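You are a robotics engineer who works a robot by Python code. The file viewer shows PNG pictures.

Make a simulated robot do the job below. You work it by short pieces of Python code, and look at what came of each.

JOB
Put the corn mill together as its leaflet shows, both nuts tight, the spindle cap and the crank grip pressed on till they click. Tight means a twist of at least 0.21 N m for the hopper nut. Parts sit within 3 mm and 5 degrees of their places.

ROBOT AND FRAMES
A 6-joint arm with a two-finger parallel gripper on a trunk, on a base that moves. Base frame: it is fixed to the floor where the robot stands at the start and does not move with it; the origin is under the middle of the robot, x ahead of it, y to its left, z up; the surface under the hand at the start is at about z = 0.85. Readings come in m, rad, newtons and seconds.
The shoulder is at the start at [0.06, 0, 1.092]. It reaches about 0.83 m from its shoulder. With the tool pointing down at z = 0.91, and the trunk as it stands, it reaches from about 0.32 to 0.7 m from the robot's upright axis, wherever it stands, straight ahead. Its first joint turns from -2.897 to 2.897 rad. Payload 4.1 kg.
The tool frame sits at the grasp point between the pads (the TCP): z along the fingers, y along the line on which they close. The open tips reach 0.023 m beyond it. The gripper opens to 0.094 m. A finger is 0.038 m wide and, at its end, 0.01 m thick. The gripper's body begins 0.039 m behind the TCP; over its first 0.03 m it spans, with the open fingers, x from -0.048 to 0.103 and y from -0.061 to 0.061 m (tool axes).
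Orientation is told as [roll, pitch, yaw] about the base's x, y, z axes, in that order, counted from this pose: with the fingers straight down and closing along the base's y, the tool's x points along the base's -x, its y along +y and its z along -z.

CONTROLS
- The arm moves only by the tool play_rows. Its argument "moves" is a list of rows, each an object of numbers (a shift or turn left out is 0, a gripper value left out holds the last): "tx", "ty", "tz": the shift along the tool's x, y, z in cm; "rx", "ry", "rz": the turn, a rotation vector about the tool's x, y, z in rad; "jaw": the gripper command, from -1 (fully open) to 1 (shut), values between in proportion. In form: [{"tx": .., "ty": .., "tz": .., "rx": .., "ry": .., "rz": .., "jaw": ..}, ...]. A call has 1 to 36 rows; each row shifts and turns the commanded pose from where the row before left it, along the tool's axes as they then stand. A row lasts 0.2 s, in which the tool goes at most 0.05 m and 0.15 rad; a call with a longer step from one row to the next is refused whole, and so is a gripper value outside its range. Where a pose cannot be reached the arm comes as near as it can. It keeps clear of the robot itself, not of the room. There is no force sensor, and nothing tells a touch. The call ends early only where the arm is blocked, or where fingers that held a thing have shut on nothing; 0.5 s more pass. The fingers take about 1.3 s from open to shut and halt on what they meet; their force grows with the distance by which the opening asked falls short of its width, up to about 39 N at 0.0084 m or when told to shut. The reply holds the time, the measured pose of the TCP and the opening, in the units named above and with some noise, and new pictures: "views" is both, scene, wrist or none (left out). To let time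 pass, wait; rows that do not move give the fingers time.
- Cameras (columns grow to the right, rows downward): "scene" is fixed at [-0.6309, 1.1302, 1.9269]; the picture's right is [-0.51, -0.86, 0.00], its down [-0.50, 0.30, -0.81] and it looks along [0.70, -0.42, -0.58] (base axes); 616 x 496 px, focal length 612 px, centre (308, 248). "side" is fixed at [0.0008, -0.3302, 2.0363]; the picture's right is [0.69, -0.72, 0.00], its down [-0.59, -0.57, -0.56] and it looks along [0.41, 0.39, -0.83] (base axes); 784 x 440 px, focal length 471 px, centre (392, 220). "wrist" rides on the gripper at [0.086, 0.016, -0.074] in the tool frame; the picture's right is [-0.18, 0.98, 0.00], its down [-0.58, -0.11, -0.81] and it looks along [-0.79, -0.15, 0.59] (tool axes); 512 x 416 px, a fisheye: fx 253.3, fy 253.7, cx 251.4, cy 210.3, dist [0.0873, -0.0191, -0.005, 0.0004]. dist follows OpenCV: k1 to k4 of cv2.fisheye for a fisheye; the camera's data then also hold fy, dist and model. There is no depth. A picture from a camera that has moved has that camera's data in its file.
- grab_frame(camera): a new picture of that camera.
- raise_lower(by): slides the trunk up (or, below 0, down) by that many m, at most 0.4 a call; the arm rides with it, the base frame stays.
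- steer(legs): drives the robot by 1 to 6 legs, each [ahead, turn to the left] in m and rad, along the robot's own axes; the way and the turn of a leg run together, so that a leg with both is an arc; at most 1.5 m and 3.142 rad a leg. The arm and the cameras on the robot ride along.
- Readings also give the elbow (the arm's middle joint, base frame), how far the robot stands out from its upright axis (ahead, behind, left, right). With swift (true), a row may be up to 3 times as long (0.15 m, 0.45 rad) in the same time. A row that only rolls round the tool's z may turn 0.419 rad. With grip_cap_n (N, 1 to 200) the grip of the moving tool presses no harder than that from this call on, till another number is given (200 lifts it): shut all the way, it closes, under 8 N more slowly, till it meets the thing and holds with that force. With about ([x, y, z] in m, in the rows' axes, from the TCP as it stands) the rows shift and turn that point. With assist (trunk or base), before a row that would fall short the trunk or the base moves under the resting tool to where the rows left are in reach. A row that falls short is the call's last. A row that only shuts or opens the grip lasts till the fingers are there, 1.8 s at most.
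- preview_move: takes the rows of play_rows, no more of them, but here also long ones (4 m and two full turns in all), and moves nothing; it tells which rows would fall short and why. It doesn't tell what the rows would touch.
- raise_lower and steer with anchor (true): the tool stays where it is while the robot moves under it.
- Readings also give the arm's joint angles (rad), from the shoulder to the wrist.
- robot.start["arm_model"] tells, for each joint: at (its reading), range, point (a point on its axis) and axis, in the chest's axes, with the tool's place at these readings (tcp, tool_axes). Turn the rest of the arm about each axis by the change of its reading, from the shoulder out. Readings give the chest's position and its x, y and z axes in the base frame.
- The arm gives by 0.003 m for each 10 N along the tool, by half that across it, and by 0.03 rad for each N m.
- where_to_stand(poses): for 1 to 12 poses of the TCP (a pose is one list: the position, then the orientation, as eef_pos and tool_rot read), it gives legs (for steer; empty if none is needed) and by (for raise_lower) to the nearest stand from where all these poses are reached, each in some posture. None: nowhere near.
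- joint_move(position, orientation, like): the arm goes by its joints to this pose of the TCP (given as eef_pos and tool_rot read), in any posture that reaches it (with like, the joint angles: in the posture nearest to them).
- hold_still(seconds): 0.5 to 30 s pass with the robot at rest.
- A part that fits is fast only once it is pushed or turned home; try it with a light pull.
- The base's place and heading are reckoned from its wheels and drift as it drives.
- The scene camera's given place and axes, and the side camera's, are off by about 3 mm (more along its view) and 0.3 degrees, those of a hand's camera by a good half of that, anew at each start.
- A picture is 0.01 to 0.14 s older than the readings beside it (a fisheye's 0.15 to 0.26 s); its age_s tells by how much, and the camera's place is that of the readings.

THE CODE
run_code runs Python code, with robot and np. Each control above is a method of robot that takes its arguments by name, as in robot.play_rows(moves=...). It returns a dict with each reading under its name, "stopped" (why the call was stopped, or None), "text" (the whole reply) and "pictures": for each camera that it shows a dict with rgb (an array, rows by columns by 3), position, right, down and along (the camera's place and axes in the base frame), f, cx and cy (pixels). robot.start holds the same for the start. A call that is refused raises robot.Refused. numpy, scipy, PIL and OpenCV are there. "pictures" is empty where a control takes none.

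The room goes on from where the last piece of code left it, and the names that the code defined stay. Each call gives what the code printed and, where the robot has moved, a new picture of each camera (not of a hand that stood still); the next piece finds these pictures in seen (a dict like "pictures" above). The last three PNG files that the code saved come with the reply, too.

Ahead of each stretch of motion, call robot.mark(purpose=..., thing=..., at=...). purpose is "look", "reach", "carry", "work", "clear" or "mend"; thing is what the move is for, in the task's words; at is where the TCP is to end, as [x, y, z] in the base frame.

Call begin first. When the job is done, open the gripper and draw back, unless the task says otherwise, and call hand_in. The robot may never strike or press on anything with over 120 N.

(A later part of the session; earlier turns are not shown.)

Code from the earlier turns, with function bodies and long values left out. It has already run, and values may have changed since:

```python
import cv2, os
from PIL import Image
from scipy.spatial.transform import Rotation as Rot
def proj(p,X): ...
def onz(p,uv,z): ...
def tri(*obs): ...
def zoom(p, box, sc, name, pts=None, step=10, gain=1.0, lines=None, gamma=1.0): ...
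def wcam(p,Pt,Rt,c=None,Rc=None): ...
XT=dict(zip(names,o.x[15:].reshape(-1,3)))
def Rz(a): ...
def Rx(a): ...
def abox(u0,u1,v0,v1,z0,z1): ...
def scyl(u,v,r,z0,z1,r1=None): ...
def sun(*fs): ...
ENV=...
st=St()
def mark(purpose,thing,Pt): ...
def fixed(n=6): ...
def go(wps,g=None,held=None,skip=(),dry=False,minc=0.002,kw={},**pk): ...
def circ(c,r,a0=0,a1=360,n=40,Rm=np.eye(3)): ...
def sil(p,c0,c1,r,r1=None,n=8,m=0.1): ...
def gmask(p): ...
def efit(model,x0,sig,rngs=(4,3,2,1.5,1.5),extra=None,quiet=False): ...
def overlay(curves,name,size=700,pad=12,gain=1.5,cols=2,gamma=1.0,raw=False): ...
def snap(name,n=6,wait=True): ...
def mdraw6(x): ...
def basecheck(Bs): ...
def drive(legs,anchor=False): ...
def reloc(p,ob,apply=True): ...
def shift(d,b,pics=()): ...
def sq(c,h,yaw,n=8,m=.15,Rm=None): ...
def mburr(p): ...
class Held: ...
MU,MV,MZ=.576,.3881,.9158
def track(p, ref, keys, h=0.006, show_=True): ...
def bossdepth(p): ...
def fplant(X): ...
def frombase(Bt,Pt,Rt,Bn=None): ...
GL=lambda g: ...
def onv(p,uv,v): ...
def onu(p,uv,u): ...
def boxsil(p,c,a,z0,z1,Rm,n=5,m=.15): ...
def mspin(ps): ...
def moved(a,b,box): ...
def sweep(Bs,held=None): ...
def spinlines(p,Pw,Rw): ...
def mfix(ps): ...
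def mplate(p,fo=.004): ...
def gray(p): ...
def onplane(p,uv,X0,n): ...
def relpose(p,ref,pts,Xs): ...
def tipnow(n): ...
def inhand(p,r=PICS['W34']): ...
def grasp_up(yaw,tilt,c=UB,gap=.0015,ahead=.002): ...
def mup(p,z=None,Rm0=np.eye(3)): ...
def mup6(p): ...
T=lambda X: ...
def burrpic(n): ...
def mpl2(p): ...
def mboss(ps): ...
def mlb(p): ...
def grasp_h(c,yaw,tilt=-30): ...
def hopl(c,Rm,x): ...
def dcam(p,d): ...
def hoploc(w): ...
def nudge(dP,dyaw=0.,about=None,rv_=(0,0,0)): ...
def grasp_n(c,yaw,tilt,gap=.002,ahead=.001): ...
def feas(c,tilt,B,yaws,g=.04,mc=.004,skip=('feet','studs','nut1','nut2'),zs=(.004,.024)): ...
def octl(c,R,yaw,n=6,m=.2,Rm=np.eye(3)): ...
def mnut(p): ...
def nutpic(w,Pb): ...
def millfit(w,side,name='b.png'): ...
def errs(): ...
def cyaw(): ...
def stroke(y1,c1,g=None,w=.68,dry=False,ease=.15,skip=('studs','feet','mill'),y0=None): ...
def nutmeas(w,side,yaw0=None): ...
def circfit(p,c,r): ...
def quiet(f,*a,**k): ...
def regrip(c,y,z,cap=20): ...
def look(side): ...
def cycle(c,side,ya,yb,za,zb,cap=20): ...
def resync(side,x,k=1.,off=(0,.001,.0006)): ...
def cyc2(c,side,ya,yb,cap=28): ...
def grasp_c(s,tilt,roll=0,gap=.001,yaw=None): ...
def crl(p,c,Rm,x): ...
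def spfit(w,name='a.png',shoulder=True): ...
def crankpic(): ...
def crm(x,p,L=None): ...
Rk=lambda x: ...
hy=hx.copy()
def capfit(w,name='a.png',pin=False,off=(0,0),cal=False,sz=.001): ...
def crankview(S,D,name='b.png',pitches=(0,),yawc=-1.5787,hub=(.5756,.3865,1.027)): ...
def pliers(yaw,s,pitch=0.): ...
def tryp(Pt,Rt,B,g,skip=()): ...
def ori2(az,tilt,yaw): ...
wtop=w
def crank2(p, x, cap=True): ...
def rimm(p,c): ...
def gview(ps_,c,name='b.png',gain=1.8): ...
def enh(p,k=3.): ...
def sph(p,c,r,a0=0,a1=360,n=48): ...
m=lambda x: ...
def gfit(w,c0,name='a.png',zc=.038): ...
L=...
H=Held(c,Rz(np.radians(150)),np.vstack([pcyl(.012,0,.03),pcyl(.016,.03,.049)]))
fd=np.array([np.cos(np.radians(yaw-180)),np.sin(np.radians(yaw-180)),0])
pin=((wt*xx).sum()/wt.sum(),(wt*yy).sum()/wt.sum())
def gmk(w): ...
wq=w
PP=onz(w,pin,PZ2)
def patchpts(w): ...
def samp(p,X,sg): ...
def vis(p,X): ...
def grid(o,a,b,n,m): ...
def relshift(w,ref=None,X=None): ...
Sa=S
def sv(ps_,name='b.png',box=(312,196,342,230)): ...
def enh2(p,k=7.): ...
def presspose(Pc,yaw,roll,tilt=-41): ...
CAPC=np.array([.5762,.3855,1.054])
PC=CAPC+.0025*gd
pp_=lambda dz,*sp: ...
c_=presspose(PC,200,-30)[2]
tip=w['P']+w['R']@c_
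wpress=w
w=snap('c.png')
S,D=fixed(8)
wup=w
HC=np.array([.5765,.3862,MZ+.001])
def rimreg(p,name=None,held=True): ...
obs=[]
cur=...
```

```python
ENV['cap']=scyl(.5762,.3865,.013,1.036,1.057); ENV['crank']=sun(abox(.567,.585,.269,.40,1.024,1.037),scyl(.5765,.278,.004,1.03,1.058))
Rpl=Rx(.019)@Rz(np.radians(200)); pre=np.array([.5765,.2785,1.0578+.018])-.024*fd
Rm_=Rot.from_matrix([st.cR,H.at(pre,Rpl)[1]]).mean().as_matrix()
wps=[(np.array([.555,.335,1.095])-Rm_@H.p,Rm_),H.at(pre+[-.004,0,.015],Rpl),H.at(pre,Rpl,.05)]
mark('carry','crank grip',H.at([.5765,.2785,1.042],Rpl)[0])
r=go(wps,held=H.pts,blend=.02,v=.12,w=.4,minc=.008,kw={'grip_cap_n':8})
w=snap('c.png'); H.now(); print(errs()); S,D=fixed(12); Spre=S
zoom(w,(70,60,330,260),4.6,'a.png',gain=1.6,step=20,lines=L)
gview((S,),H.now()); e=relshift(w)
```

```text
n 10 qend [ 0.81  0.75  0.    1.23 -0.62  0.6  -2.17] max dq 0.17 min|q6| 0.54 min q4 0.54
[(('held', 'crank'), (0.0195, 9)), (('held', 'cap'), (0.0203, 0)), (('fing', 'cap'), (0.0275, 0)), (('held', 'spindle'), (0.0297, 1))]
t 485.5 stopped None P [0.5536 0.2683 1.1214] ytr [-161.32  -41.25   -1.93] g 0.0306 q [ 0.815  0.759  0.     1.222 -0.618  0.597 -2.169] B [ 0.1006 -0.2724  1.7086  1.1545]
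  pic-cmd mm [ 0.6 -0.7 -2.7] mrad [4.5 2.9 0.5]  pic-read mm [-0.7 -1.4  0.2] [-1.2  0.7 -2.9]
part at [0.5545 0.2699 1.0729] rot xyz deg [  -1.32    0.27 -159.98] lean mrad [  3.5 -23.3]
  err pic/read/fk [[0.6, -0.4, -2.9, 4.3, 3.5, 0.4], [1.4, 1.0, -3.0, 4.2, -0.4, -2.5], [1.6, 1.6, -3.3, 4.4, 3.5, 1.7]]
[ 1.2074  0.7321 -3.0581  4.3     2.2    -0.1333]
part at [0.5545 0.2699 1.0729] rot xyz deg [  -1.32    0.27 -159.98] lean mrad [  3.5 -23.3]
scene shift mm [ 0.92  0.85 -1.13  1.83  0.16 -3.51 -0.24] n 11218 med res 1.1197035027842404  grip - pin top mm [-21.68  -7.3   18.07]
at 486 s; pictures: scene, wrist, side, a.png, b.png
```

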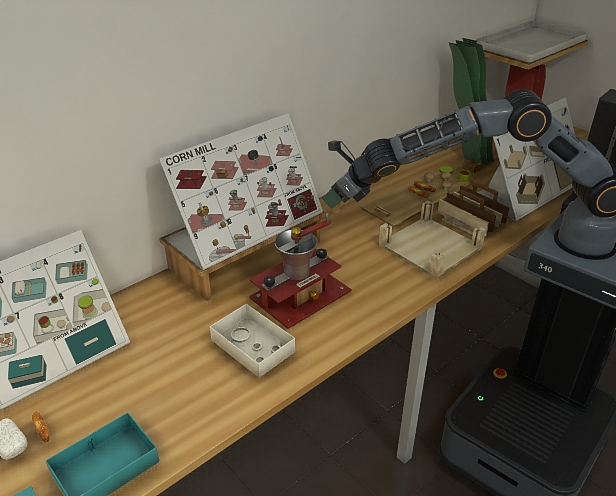

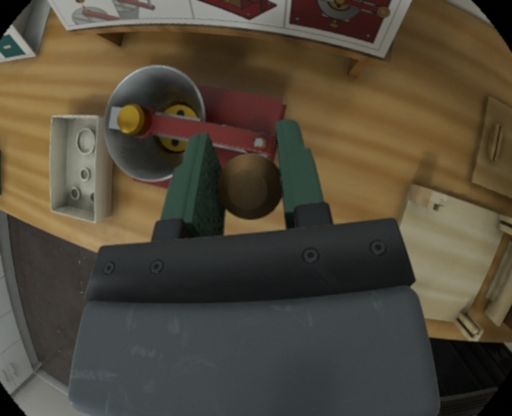

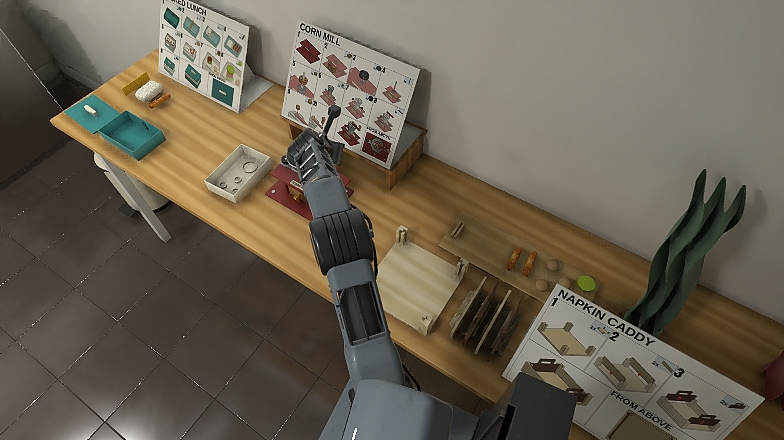

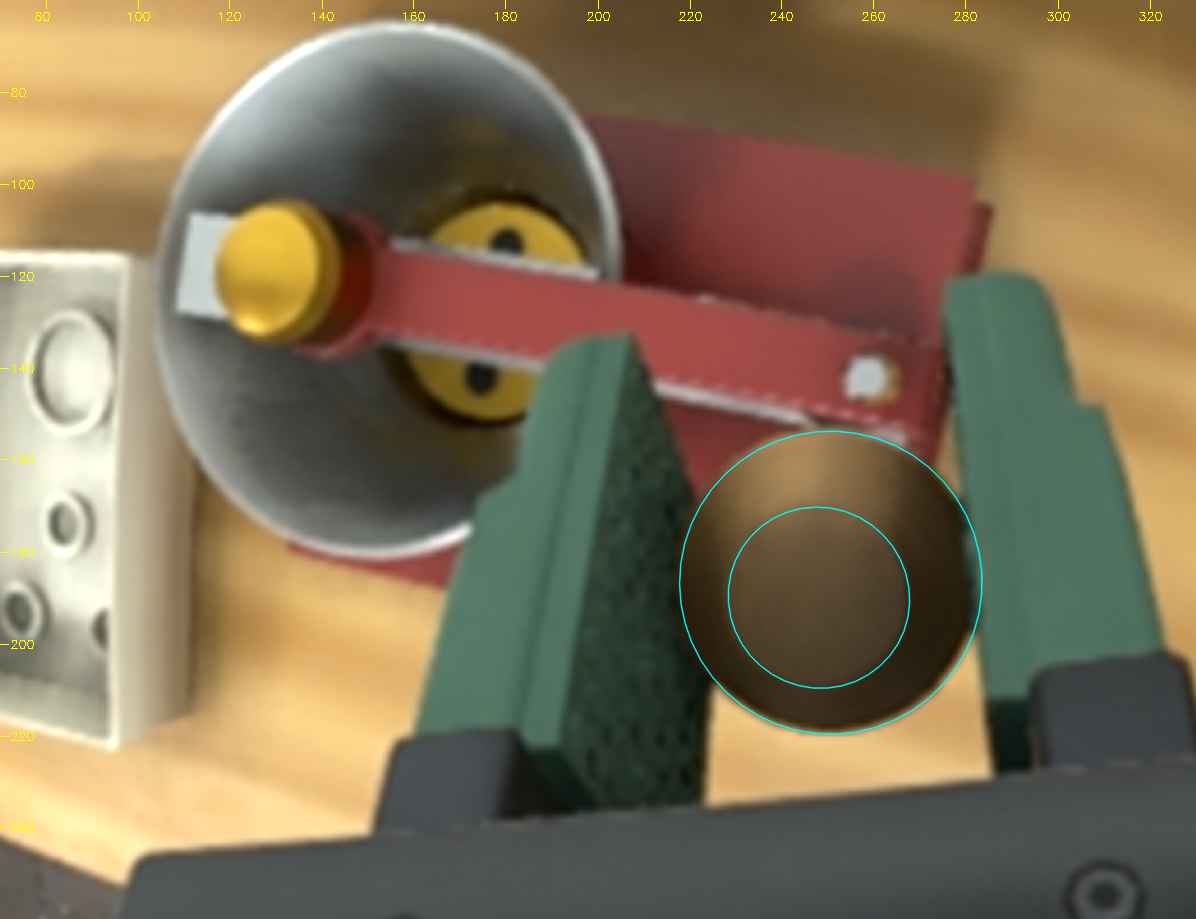

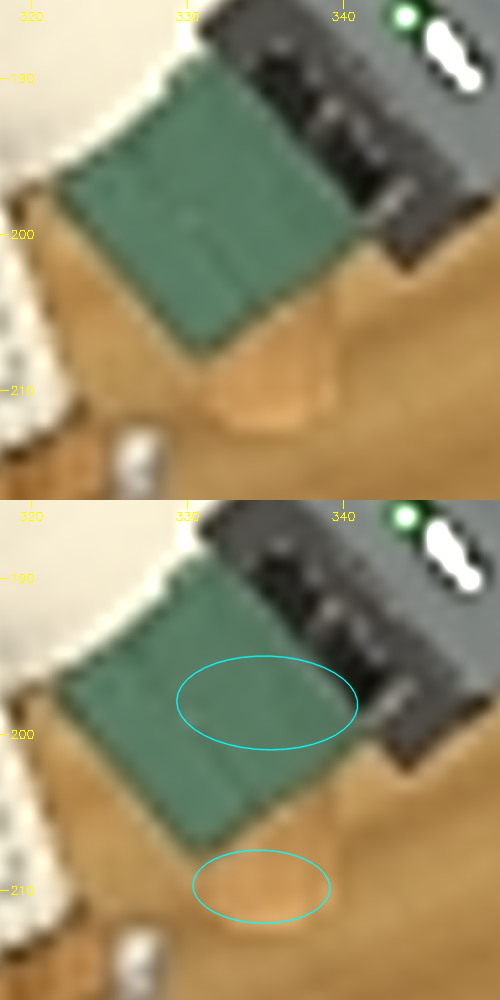

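```python
wq1=wq; PP1=PP
g_=w['fl'][135:150,252:267].astype(float); wt=np.clip(g_[...,2]-.6*g_[...,2].max(),0,None); yy,xx=np.mgrid[135:150,252:267]; pin2=((wt*xx).sum()/wt.sum(),(wt*yy).sum()/wt.sum()); print(pin2)
x,mm=rimreg(w); PZ2=1.0566+x[2]
wq=w; PP=onz(w,pin2,PZ2); G=w['P']+w['R']@H.p; print('pin',PP,'grip - pin',(G-PP)*1000)
print('scene px pin',proj(S,PP[None]),'grip',proj(S,G[None]))
f=S['fl'].astype(float)
ch=(f[...,0]-f[...,1])
print(np.int32(f[205:216,328:343,0])); print(np.int32(ch[205:216,328:343]))
print(np.int32(f[210:222,323:332,2])); print(np.int32((f[...,0]-f[...,2])[210:222,323:332]))
q=dict(S); q['fl']=np.clip((f-[110,80,45])*3+100,0,255)
zoom(q,(320,200,344,224),40,'a.png',step=2,lines=[proj(S,circ(G,.012)),proj(S,circ(PP,.0031))]+[proj(S,l) for l in sil(S,G,G+[0,-.0005,.02],.012)+sil(S,PP+[0,.0004,-.022],PP,.004)])
```

```text
(np.float64(258.1155100210869), np.float64(142.04983697180518))
fit [-8e-05, -0.0004, 0.00032] 
  sd [7e-05, 0.00017, 0.00022] n 120 med px 0.19
pin [0.5766 0.2766 1.0569] grip - pin [-22.0797  -6.6924  16.0197]
scene px pin [[326.962  212.3912]] grip [[334.6973 209.7048]]
[[ 54  51  50  50  51  53  51  63 100  97  95  93 105 102  97]
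 [ 91  54  53  53  52  52  79  99  99 102  99  96  97  92  89]
 [101  82  54  54  51  83 107 103 102 105 102 102  92  91  91]
 [ 99 100  85  76  94 104 109 107 107 108 105 104  91  93  96]
 [101 100 103 100 107 110 113 110 110 112 105 105  95  98  98]
 [101  97 100 100 108 110 113 110 111 113 107 114  98 101 102]
 [ 96  94  92  97 110 111 113 116 117 119 110 110 100 103 104]
 [ 84  85  88  88  93 110 115 118 120 115 102 101 103 105 105]
 [100  84  89  92  92  94  96  97  98  99 101 102 101 103 101]
 [ 88  86  92  95  98  98  98  99 101  99  98  99  98  98  98]
 [ 76  90  96 100 102 102 102 101 100  98  94  93  94  95  96]]
[[ -2 -12 -18 -19 -18 -13  -5   3  12  18  22  23  23  22  22]
 [  7  -4 -13 -15 -12  -3   7  16  21  24  24  24  23  22  22]
 [ 15   6  -2  -5   0   9  19  24  25  25  25  24  23  22  22]
 [ 19  15  10   9  14  21  25  27  26  26  26  24  23  22  22]
 [ 20  20  19  20  23  26  27  27  27  27  26  25  23  22  22]
 [ 21  21  22  24  26  27  27  27  28  28  26  25  23  22  22]
 [ 20  22  22  24  26  27  27  28  28  27  26  24  23  22  22]
 [ 18  20  22  23  24  25  26  26  26  25  24  23  22  22  22]
 [ 12  18  21  22  23  23  23  23  23  23  22  22  22  22  22]
 [  8  16  20  21  22  22  22  22  21  21  21  22  22  23  23]
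 [  8  16  20  21  21  22  22  21  22  22  22  22  23  23  23]]
[[ 53  52  45  47  47  48  43  46  44]
 [ 27  43  51  46  45  45  42  38  42]
 [ 27  39  38  43  42  40  36  36  34]
 [ 41  41  38  72  96  68  40  39  39]
 [ 42  47  48  99 120  64  45  42  43]
 [ 37  46  50  94  89  53  49  46  47]
 [ 42  47  40  75  93  55  52  48  46]
 [ 35  31  39  66  66  56  53  49  47]
 [ 40  45  50  54  62  59  53  45  43]
 [ 48  50  58  43  62  57  51  44  41]
 [ 52  47  42  27  64  51  31  41  42]
 [ 33  32  31  23  65  43  25  29  35]]
[[42 50 53 53 52 53 53 54 56]
 [39 48 50 50 50 50 52 53 55]
 [43 49 49 43 41 43 49 52 53]
 [51 53 46 32 26 32 43 50 52]
 [58 55 42 23 16 24 40 49 52]
 [60 54 39 20 13 23 40 50 52]
 [58 52 37 20 15 26 42 50 53]
 [55 48 36 22 19 29 43 51 53]
 [51 47 37 25 21 31 45 51 53]
 [51 48 40 28 25 35 47 53 54]
 [54 54 47 35 31 40 52 57 56]
 [61 61 56 47 44 51 60 62 59]]
at 486 s; pictures: a.png
```

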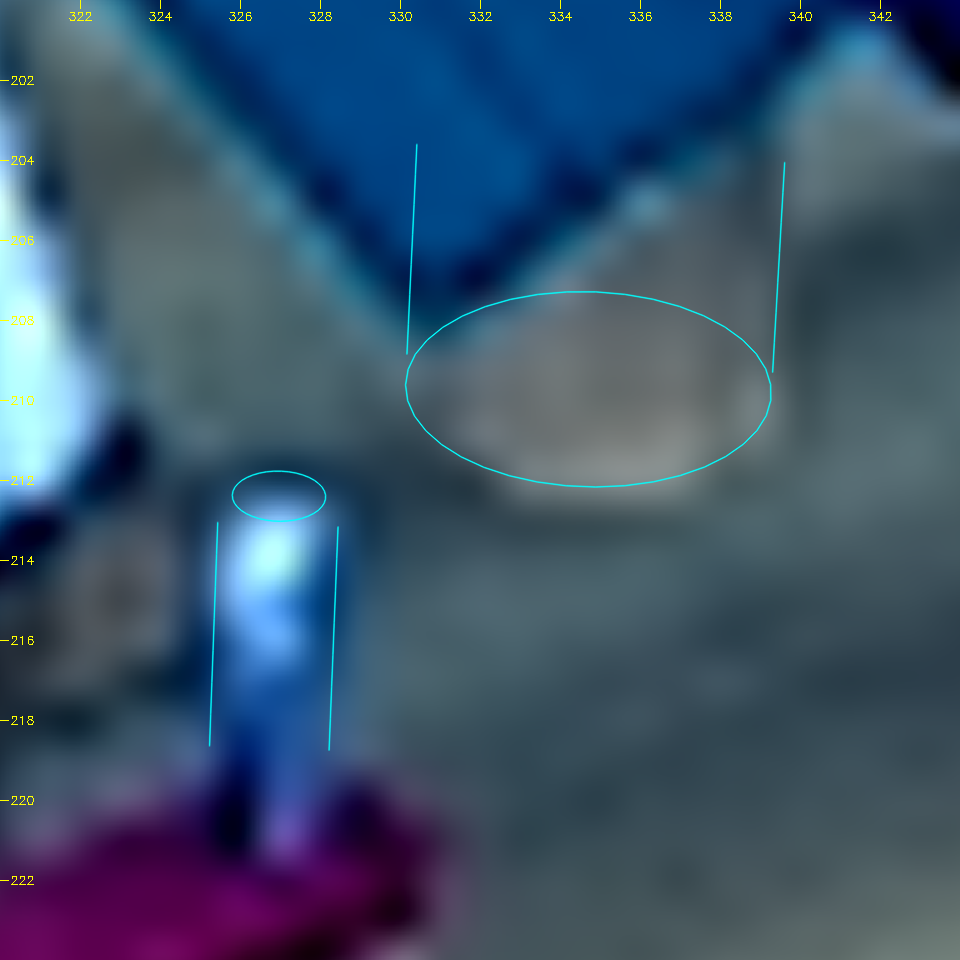

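```python
r=go([nudge([.0228,.0069,-.005])+(.04,),nudge([.0228,.0069,-.0115])+(.015,)],skip=('crank',),blend=.002,kw={'grip_cap_n':3})
w=snap('c.png'); H.now(); print(errs()); e=relshift(w); S,D=fixed(8)
zoom(w,(170,110,330,240),7,'a.png',gain=2,step=20,lines=L); sv([Sa,S])
```

```text
n 7 qend [ 0.84  0.84  0.    1.11 -0.58  0.62 -2.23] max dq 0.04 min|q6| 0.6 min q4 1.11
[]
t 487.4 stopped None P [0.5763 0.2763 1.1106] ytr [-160.77  -41.51   -1.24] g 0.0313 q [ 0.834  0.848  0.     1.101 -0.588  0.616 -2.225] B [ 0.1007 -0.2722  1.7086  1.1544]
  pic-cmd mm [ 0.4  0.4 -1.9] mrad [-2.6 -4.3  2. ]  pic-read mm [-0.2  0.4  0.6] [-0.1 -0.6 -0.8]
part at [0.5773 0.2774 1.0628] rot xyz deg [  -0.82    0.57 -159.88] lean mrad [ -4.5 -16.8]
  err pic/read/fk [[0.5, 0.2, -1.5, -2.2, -4.5, 2.1], [0.6, -0.1, -2.0, -1.1, -3.3, 4.2], [1.2, 2.2, -1.9, -0.9, -4.4, 2.5]]
[ 0.8027  0.759  -1.7969 -1.4    -4.0667  2.9333]
scene shift mm [ 0.66  0.69  0.91  0.23 -1.81 -0.67  1.16] n 11000 med res 1.8603364068769608  grip - pin top mm [0.02 0.15 4.97]
at 488 s; pictures: scene, wrist, side, a.png, b.png
```

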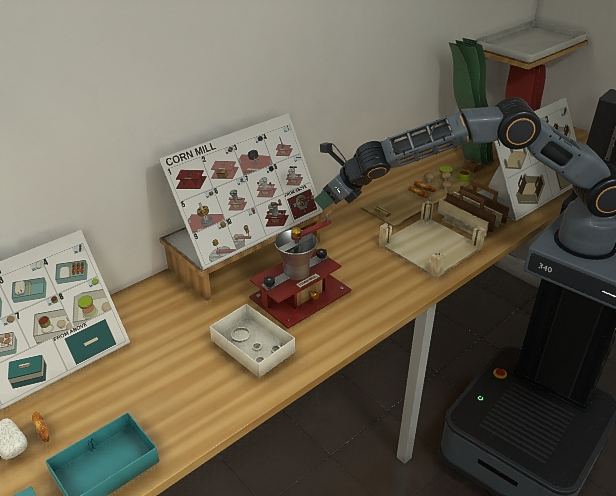

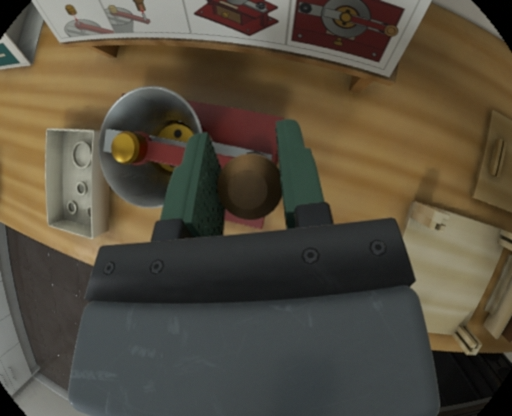

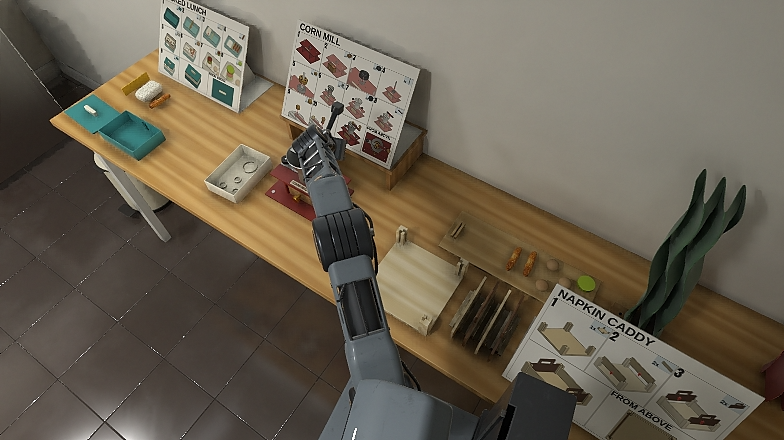

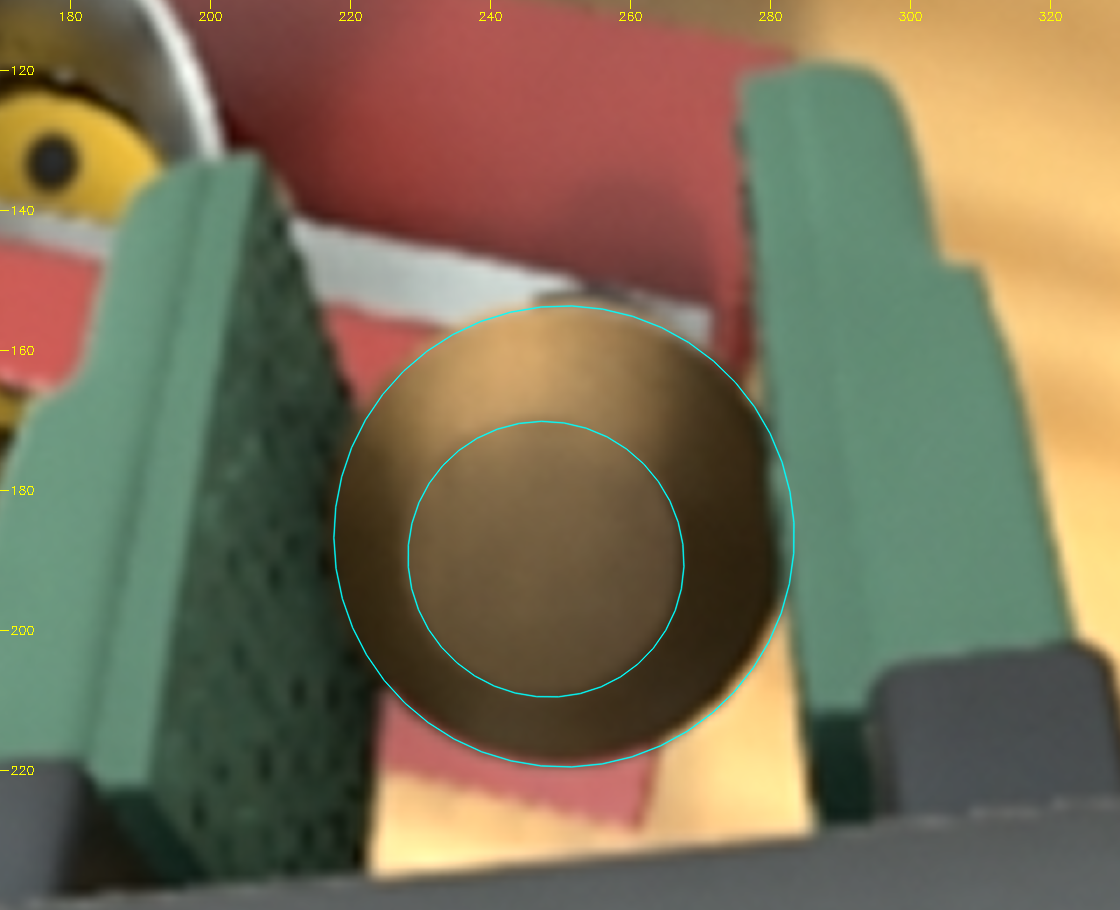

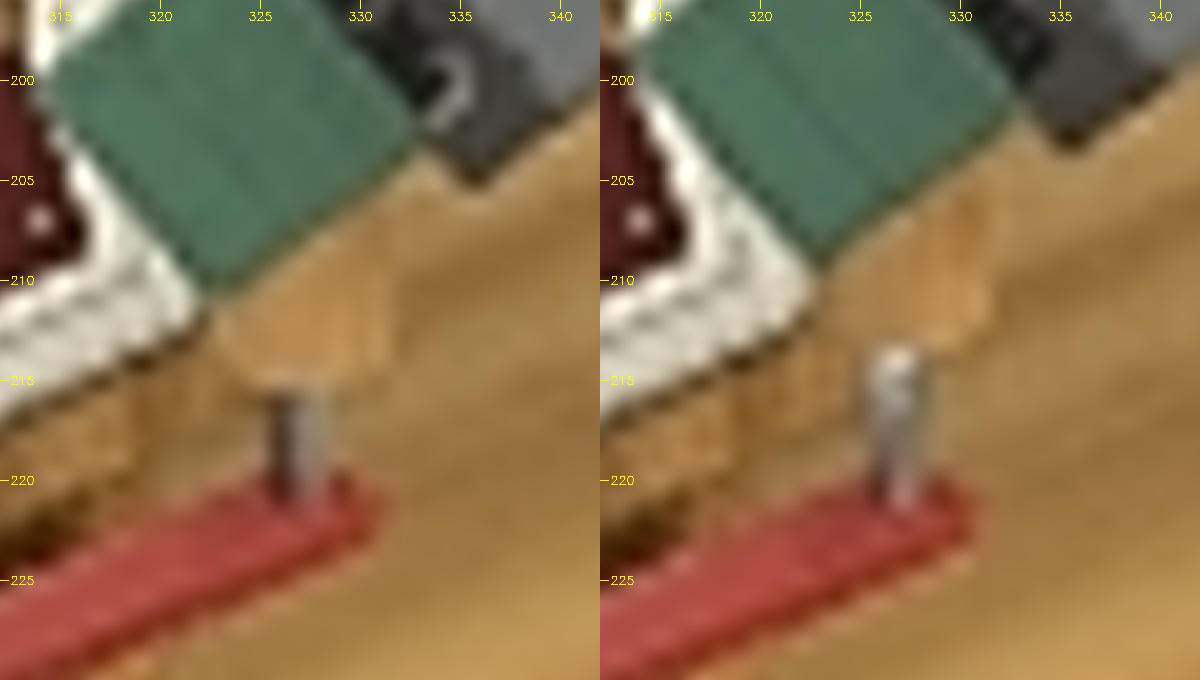

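```python
r=go([nudge([.0005,0,-.003])+(.008,)],skip=('crank',),kw={'grip_cap_n':1.4})
w=snap('c.png'); H.now(); print(errs()); e=relshift(w); S,D=fixed(8); Sb=S; wb=w
zoom(w,(170,110,330,240),7,'a.png',gain=2,step=20,lines=L); sv([Sa,S])
```

```text
n 3 qend [ 0.84  0.84  0.    1.11 -0.59  0.61 -2.22] max dq 0.01 min|q6| 0.61 min q4 1.11
[]
t 488.9 stopped None P [0.5749 0.2758 1.1091] ytr [-160.87  -41.43   -1.31] g 0.0313 q [ 0.834  0.848  0.     1.11  -0.595  0.607 -2.217] B [ 0.1007 -0.2722  1.7086  1.1545]
  pic-cmd mm [-1.5 -0.1 -0.5] mrad [-2.2 -2.7  1.2]  pic-read mm [-1.3 -1.2  1. ] [ 0.3  1.  -1.6]
part at [0.5759 0.2771 1.061 ] rot xyz deg [  -0.87    0.49 -159.94] lean mrad [ -2.7 -17.2]
  err pic/read/fk [[-1.3, -0.1, -0.3, -1.8, -2.7, 1.1], [0.0, 1.2, -1.3, -1.1, -3.3, 4.2], [0.2, 1.5, -1.8, -1.6, -4.3, 2.7]]
[-0.3838  0.8631 -1.1429 -1.5    -3.4333  2.6667]
scene shift mm [-0.15  1.05  2.21 -3.39 -1.99  2.02  0.22] n 11049 med res 1.7765039574158124  grip - pin top mm [-0.54 -0.52  1.91]
at 489 s; pictures: scene, wrist, side, a.png, b.png
```

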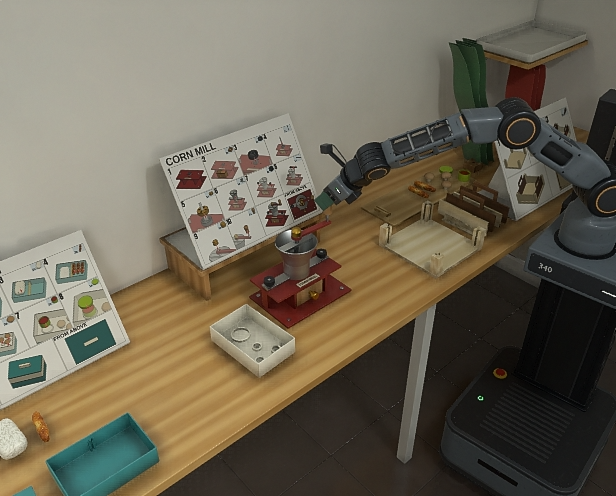

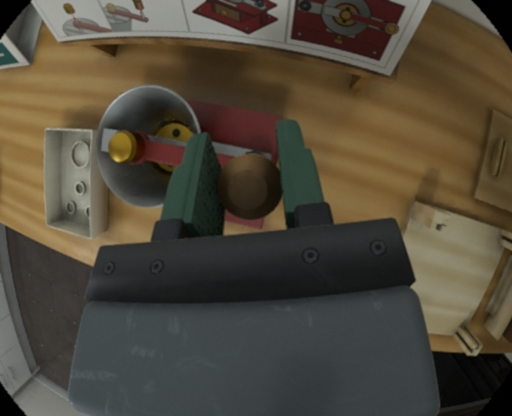

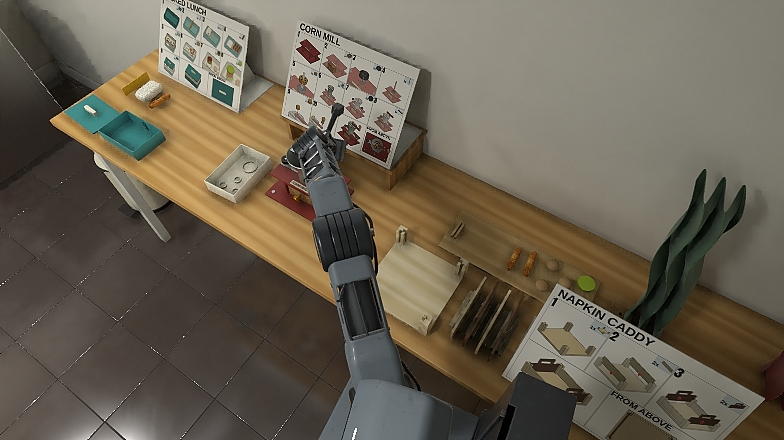

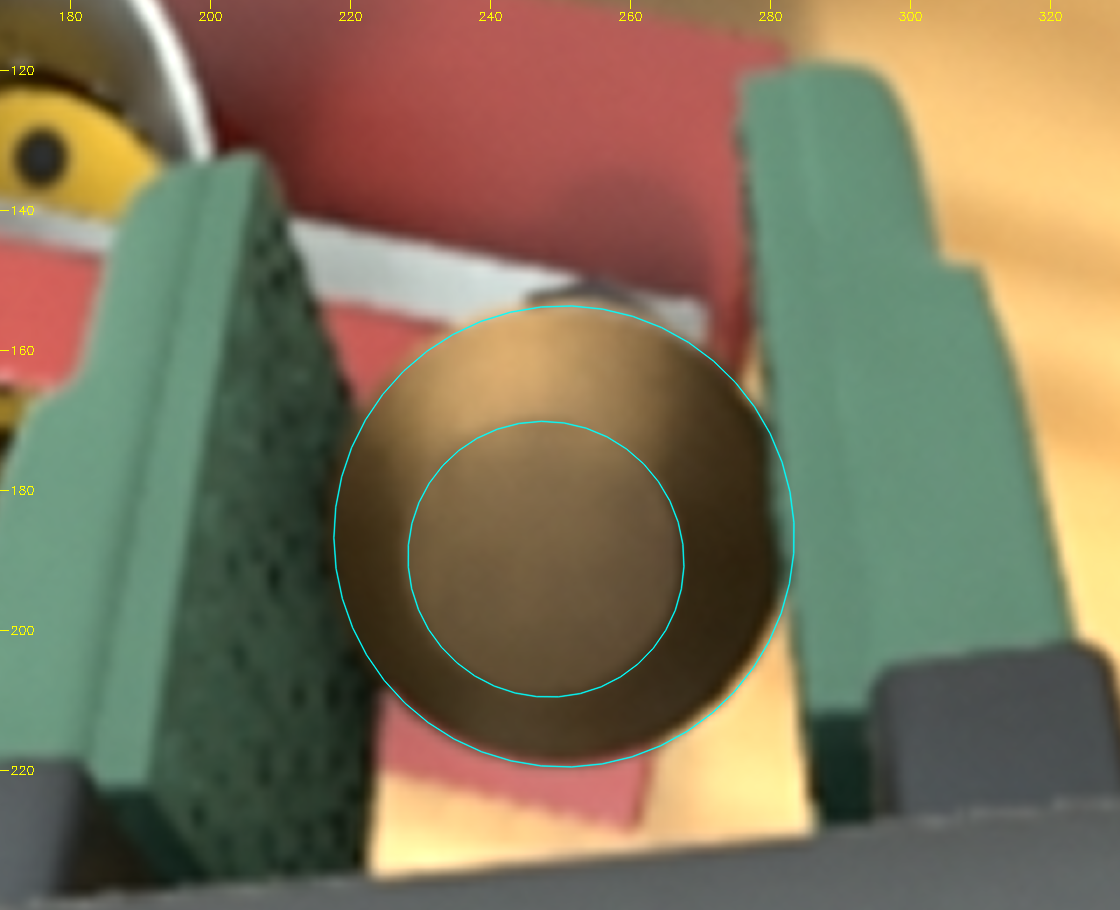

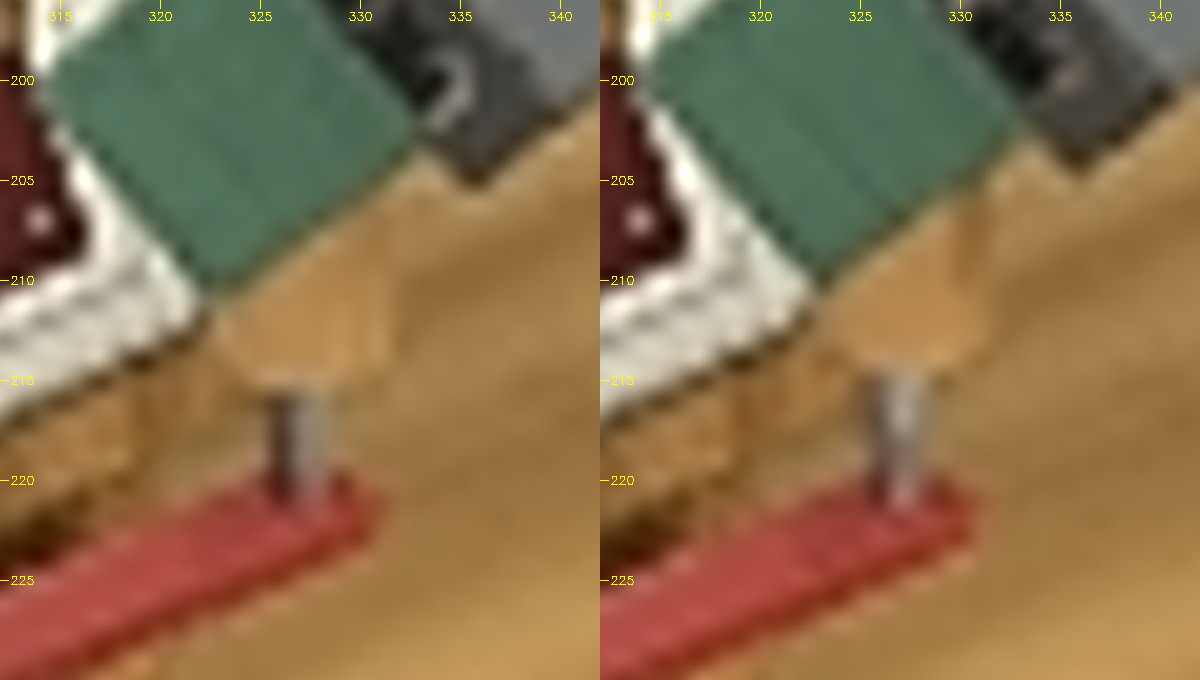

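```python
r=go([nudge([.0008,.0006,-.0004])+(.005,)],skip=('crank',))
w=snap('c.png'); H.now(); print(errs()); e=relshift(w); S,D=fixed(8); Sb=S; wb=w
zoom(w,(170,110,330,240),7,'a.png',gain=2,step=20,lines=L); sv([Sa,S])
```

```text
n 3 qend [ 0.84  0.85  0.    1.11 -0.58  0.61 -2.23] max dq 0.01 min|q6| 0.61 min q4 1.11
[]
t 489.9 stopped None P [0.5756 0.2763 1.1073] ytr [-161.01  -41.52   -1.35] g 0.0313 q [ 0.834  0.853  0.     1.101 -0.592  0.611 -2.22 ] B [ 0.1007 -0.2722  1.7086  1.1545]
  pic-cmd mm [-1.5 -0.1 -1.8] mrad [-1.2 -4.  -0.8]  pic-read mm [-1.1 -1.1 -0.9] [-0.1 -0.7 -5. ]
part at [0.5769 0.2777 1.059 ] rot xyz deg [  -0.87    0.57 -160.03] lean mrad [ -4.2 -17.6]
  err pic/read/fk [[-1.2, -0.1, -1.9, -1.4, -4.2, -0.6], [-0.2, 1.0, -1.0, -1.1, -3.3, 4.2], [0.2, 2.1, -1.3, -0.1, -4.8, 2.8]]
[-0.3737  0.9922 -1.4106 -0.8667 -4.1     2.1333]
scene shift mm [-0.01  0.86  0.19  0.35 -1.79  0.18 -1.64] n 10973 med res 1.9636542405880988  grip - pin top mm [0.28 0.24 1.91]
at 490 s; pictures: scene, wrist, side, a.png, b.png
```

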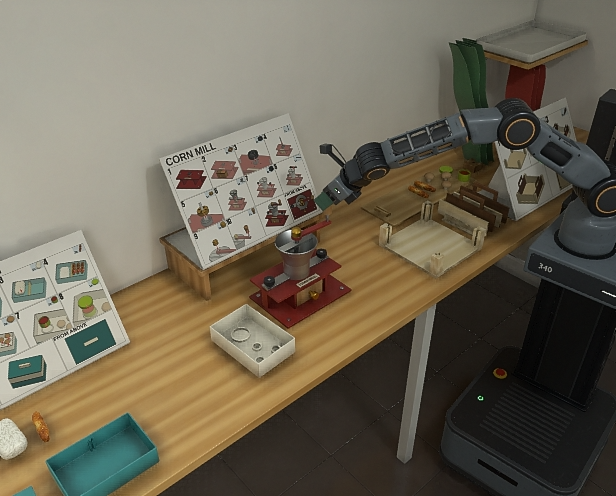

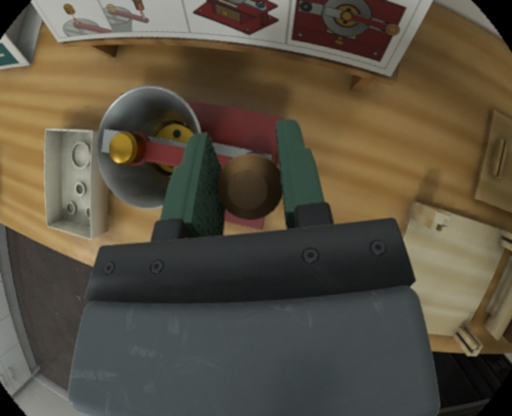

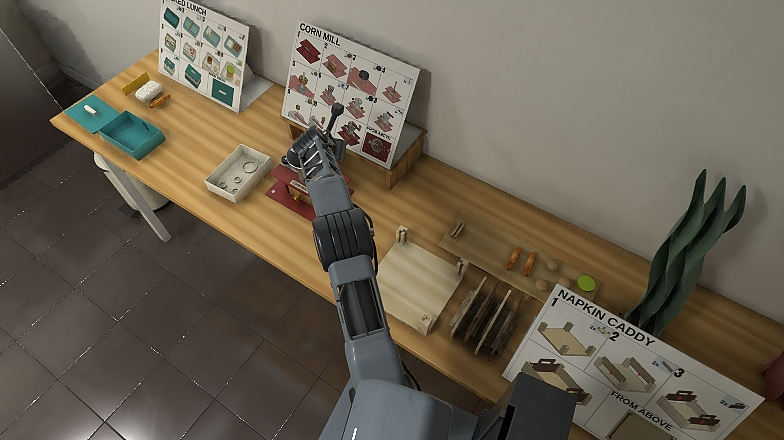

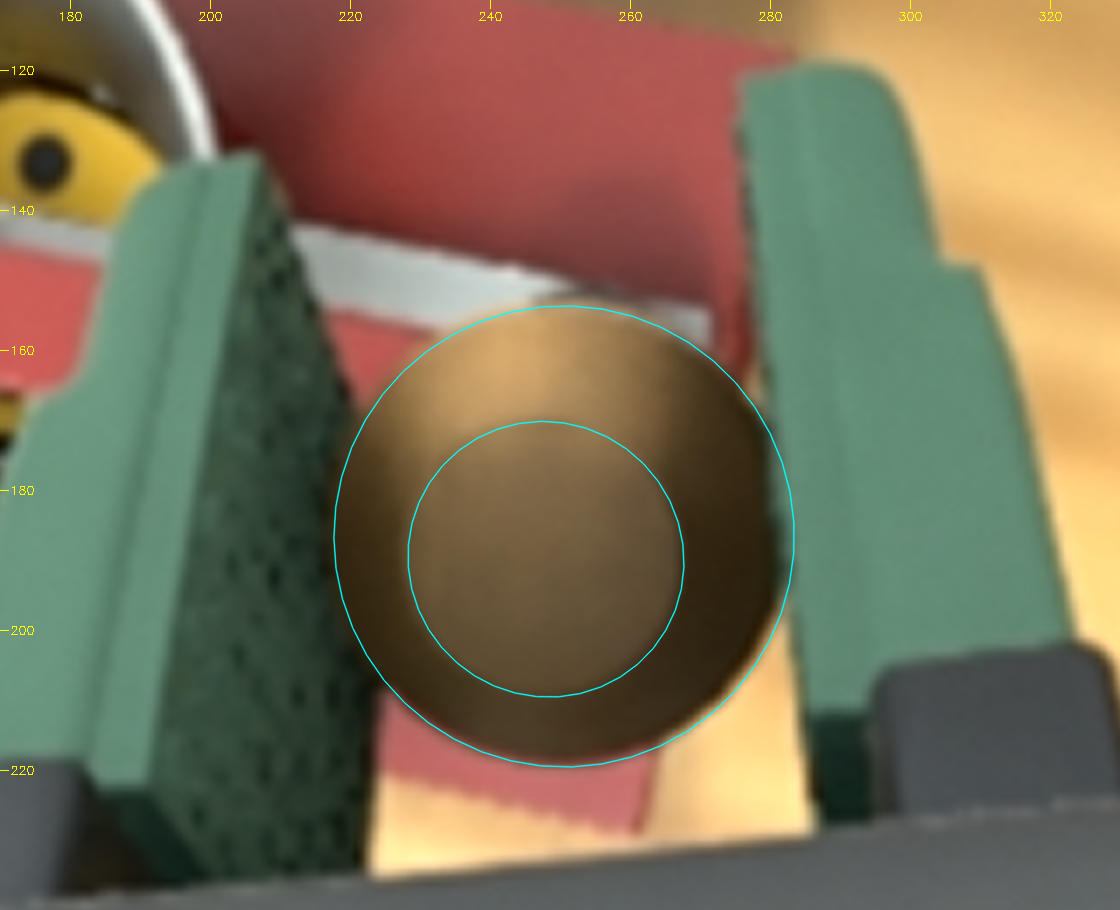

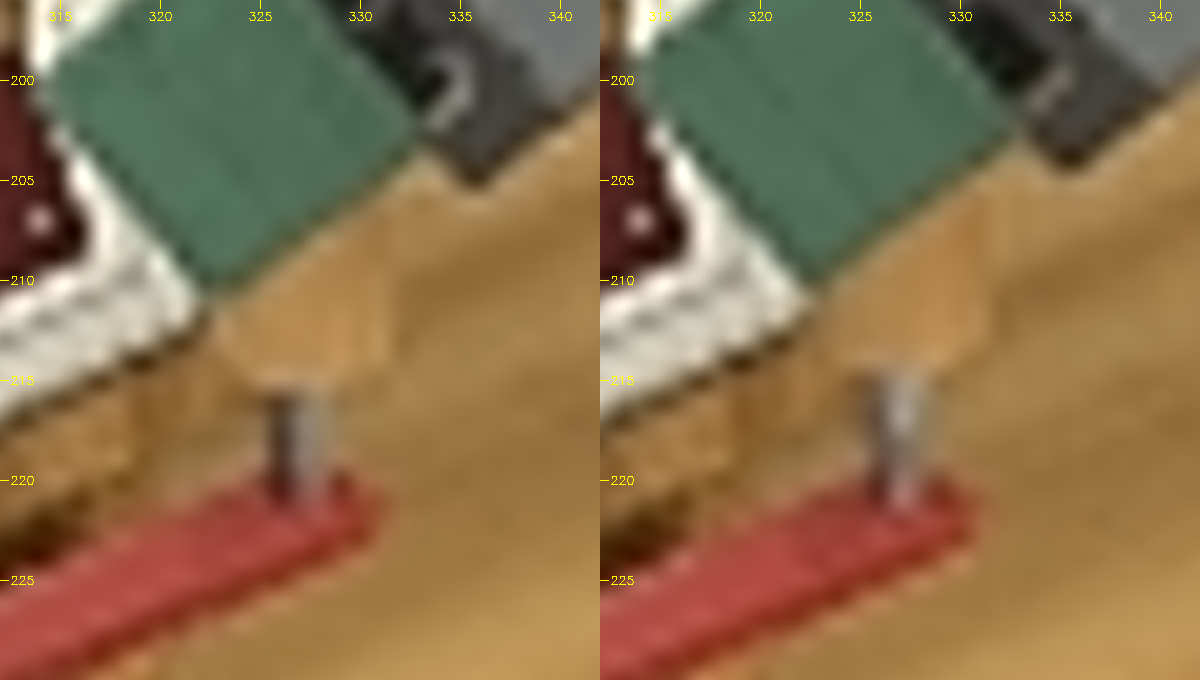

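```python
r=go([nudge([.0003,.0002,-.006])+(.005,)],skip=('crank',))
w=snap('c.png'); H.now(); print(errs()); e=relshift(w); S,D=fixed(8)
Image.fromarray(np.hstack([zoom(p,(205,142,295,232),8,None,gain=2.2,lines=L) for p in (wb,w)])).save('a.png'); sv([Sb,S])
```

```text
n 8 qend [ 0.84  0.85  0.    1.11 -0.59  0.6  -2.21] max dq 0.01 min|q6| 0.6 min q4 1.11
[]
t 492.0 stopped None P [0.5766 0.276  1.1023] ytr [-160.8   -41.5    -1.19] g 0.0313 q [ 0.836  0.862  0.     1.105 -0.6    0.6   -2.21 ] B [ 0.1007 -0.2723  1.7086  1.1544]
  pic-cmd mm [-0.8 -0.7 -0.8] mrad [-3.4 -4.4  0.9]  pic-read mm [-2.9 -1.9  2.2] [-2.2 -1.1 -3.3]
part at [0.5779 0.2771 1.0541] rot xyz deg [  -0.77    0.54 -159.96] lean mrad [ -4.2 -15.8]
  err pic/read/fk [[-0.5, -0.9, -0.8, -3.2, -4.2, 0.8], [2.3, 1.0, -3.1, -1.1, -3.3, 4.2], [0.9, 1.4, -2.0, -0.2, -3.7, 2.1]]
[ 0.9115  0.511  -1.9799 -1.5    -3.7333  2.3667]
scene shift mm [-0.03  0.68  1.29 -4.47 -4.62 -1.18 -1.12] n 11011 med res 1.9648188641491515  grip - pin top mm [ 1.28 -0.1  -4.12]
at 493 s; pictures: scene, wrist, side, a.png, b.png
```

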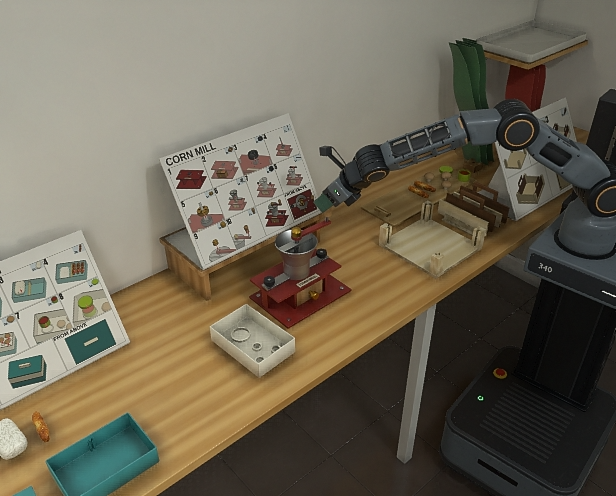

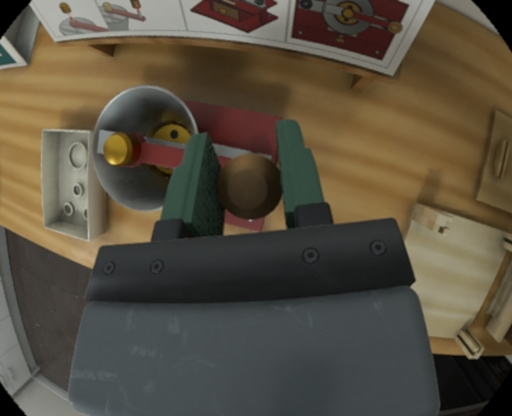

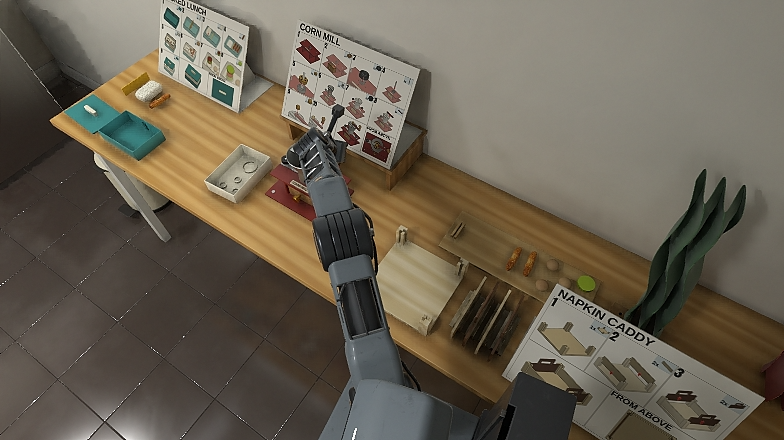

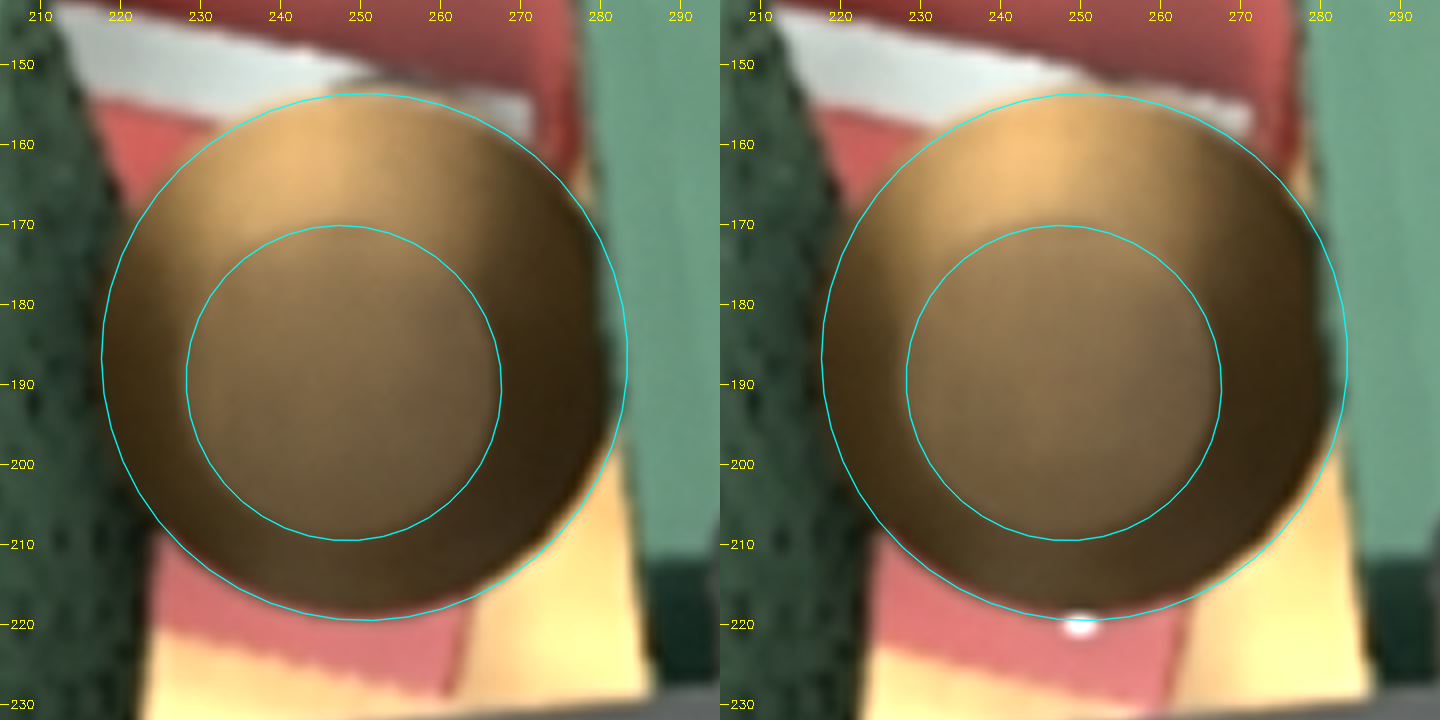

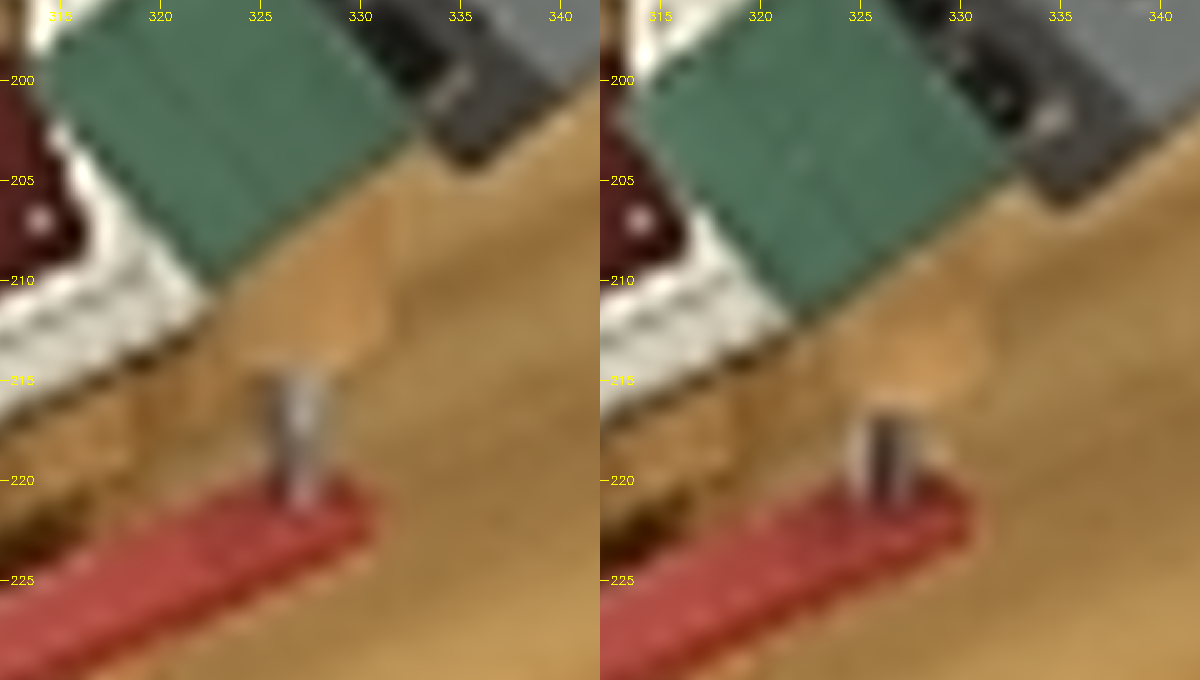

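```python
Sc=S
r=go([nudge([-.0003,.0003,-.011])+(.008,)],skip=('crank',))
w=snap('c.png'); H.now(); print(errs()); e=relshift(w); S,D=fixed(8)
Image.fromarray(np.hstack([zoom(p,(205,142,295,232),8,None,gain=2.2,lines=L) for p in (wb,w)])).save('a.png'); sv([Sc,S])
```

```text
n 8 qend [ 0.84  0.87  0.    1.12 -0.61  0.58 -2.19] max dq 0.01 min|q6| 0.58 min q4 1.11
[]
t 494.2 stopped None P [0.5753 0.2762 1.0894] ytr [-160.91  -41.46   -1.27] g 0.0313 q [ 0.836  0.878  0.     1.114 -0.621  0.581 -2.185] B [ 0.1007 -0.2723  1.7086  1.1545]
  pic-cmd mm [-1.8 -0.8 -2.7] mrad [-2.6 -3.4  0. ]  pic-read mm [-2.8 -1.   0.1] [-0.   0.4 -2.8]
part at [0.5764 0.2775 1.0414] rot xyz deg [  -0.84    0.5  -160.01] lean mrad [ -3.2 -16.8]
  err pic/read/fk [[-1.6, -0.8, -2.5, -2.2, -3.2, -0.2], [1.2, 0.2, -2.7, -1.1, -3.3, 4.2], [1.4, 1.1, -2.0, -0.0, -4.4, 1.7]]
[ 0.3264  0.1792 -2.4121 -1.1    -3.6333  1.9   ]
scene shift mm [-1.25  0.83 -0.07 -1.9  -4.16 -1.76 -2.58] n 10841 med res 2.1559185144571913  grip - pin top mm [  1.06   0.09 -15.43]
at 495 s; pictures: scene, wrist, side, a.png, b.png
```

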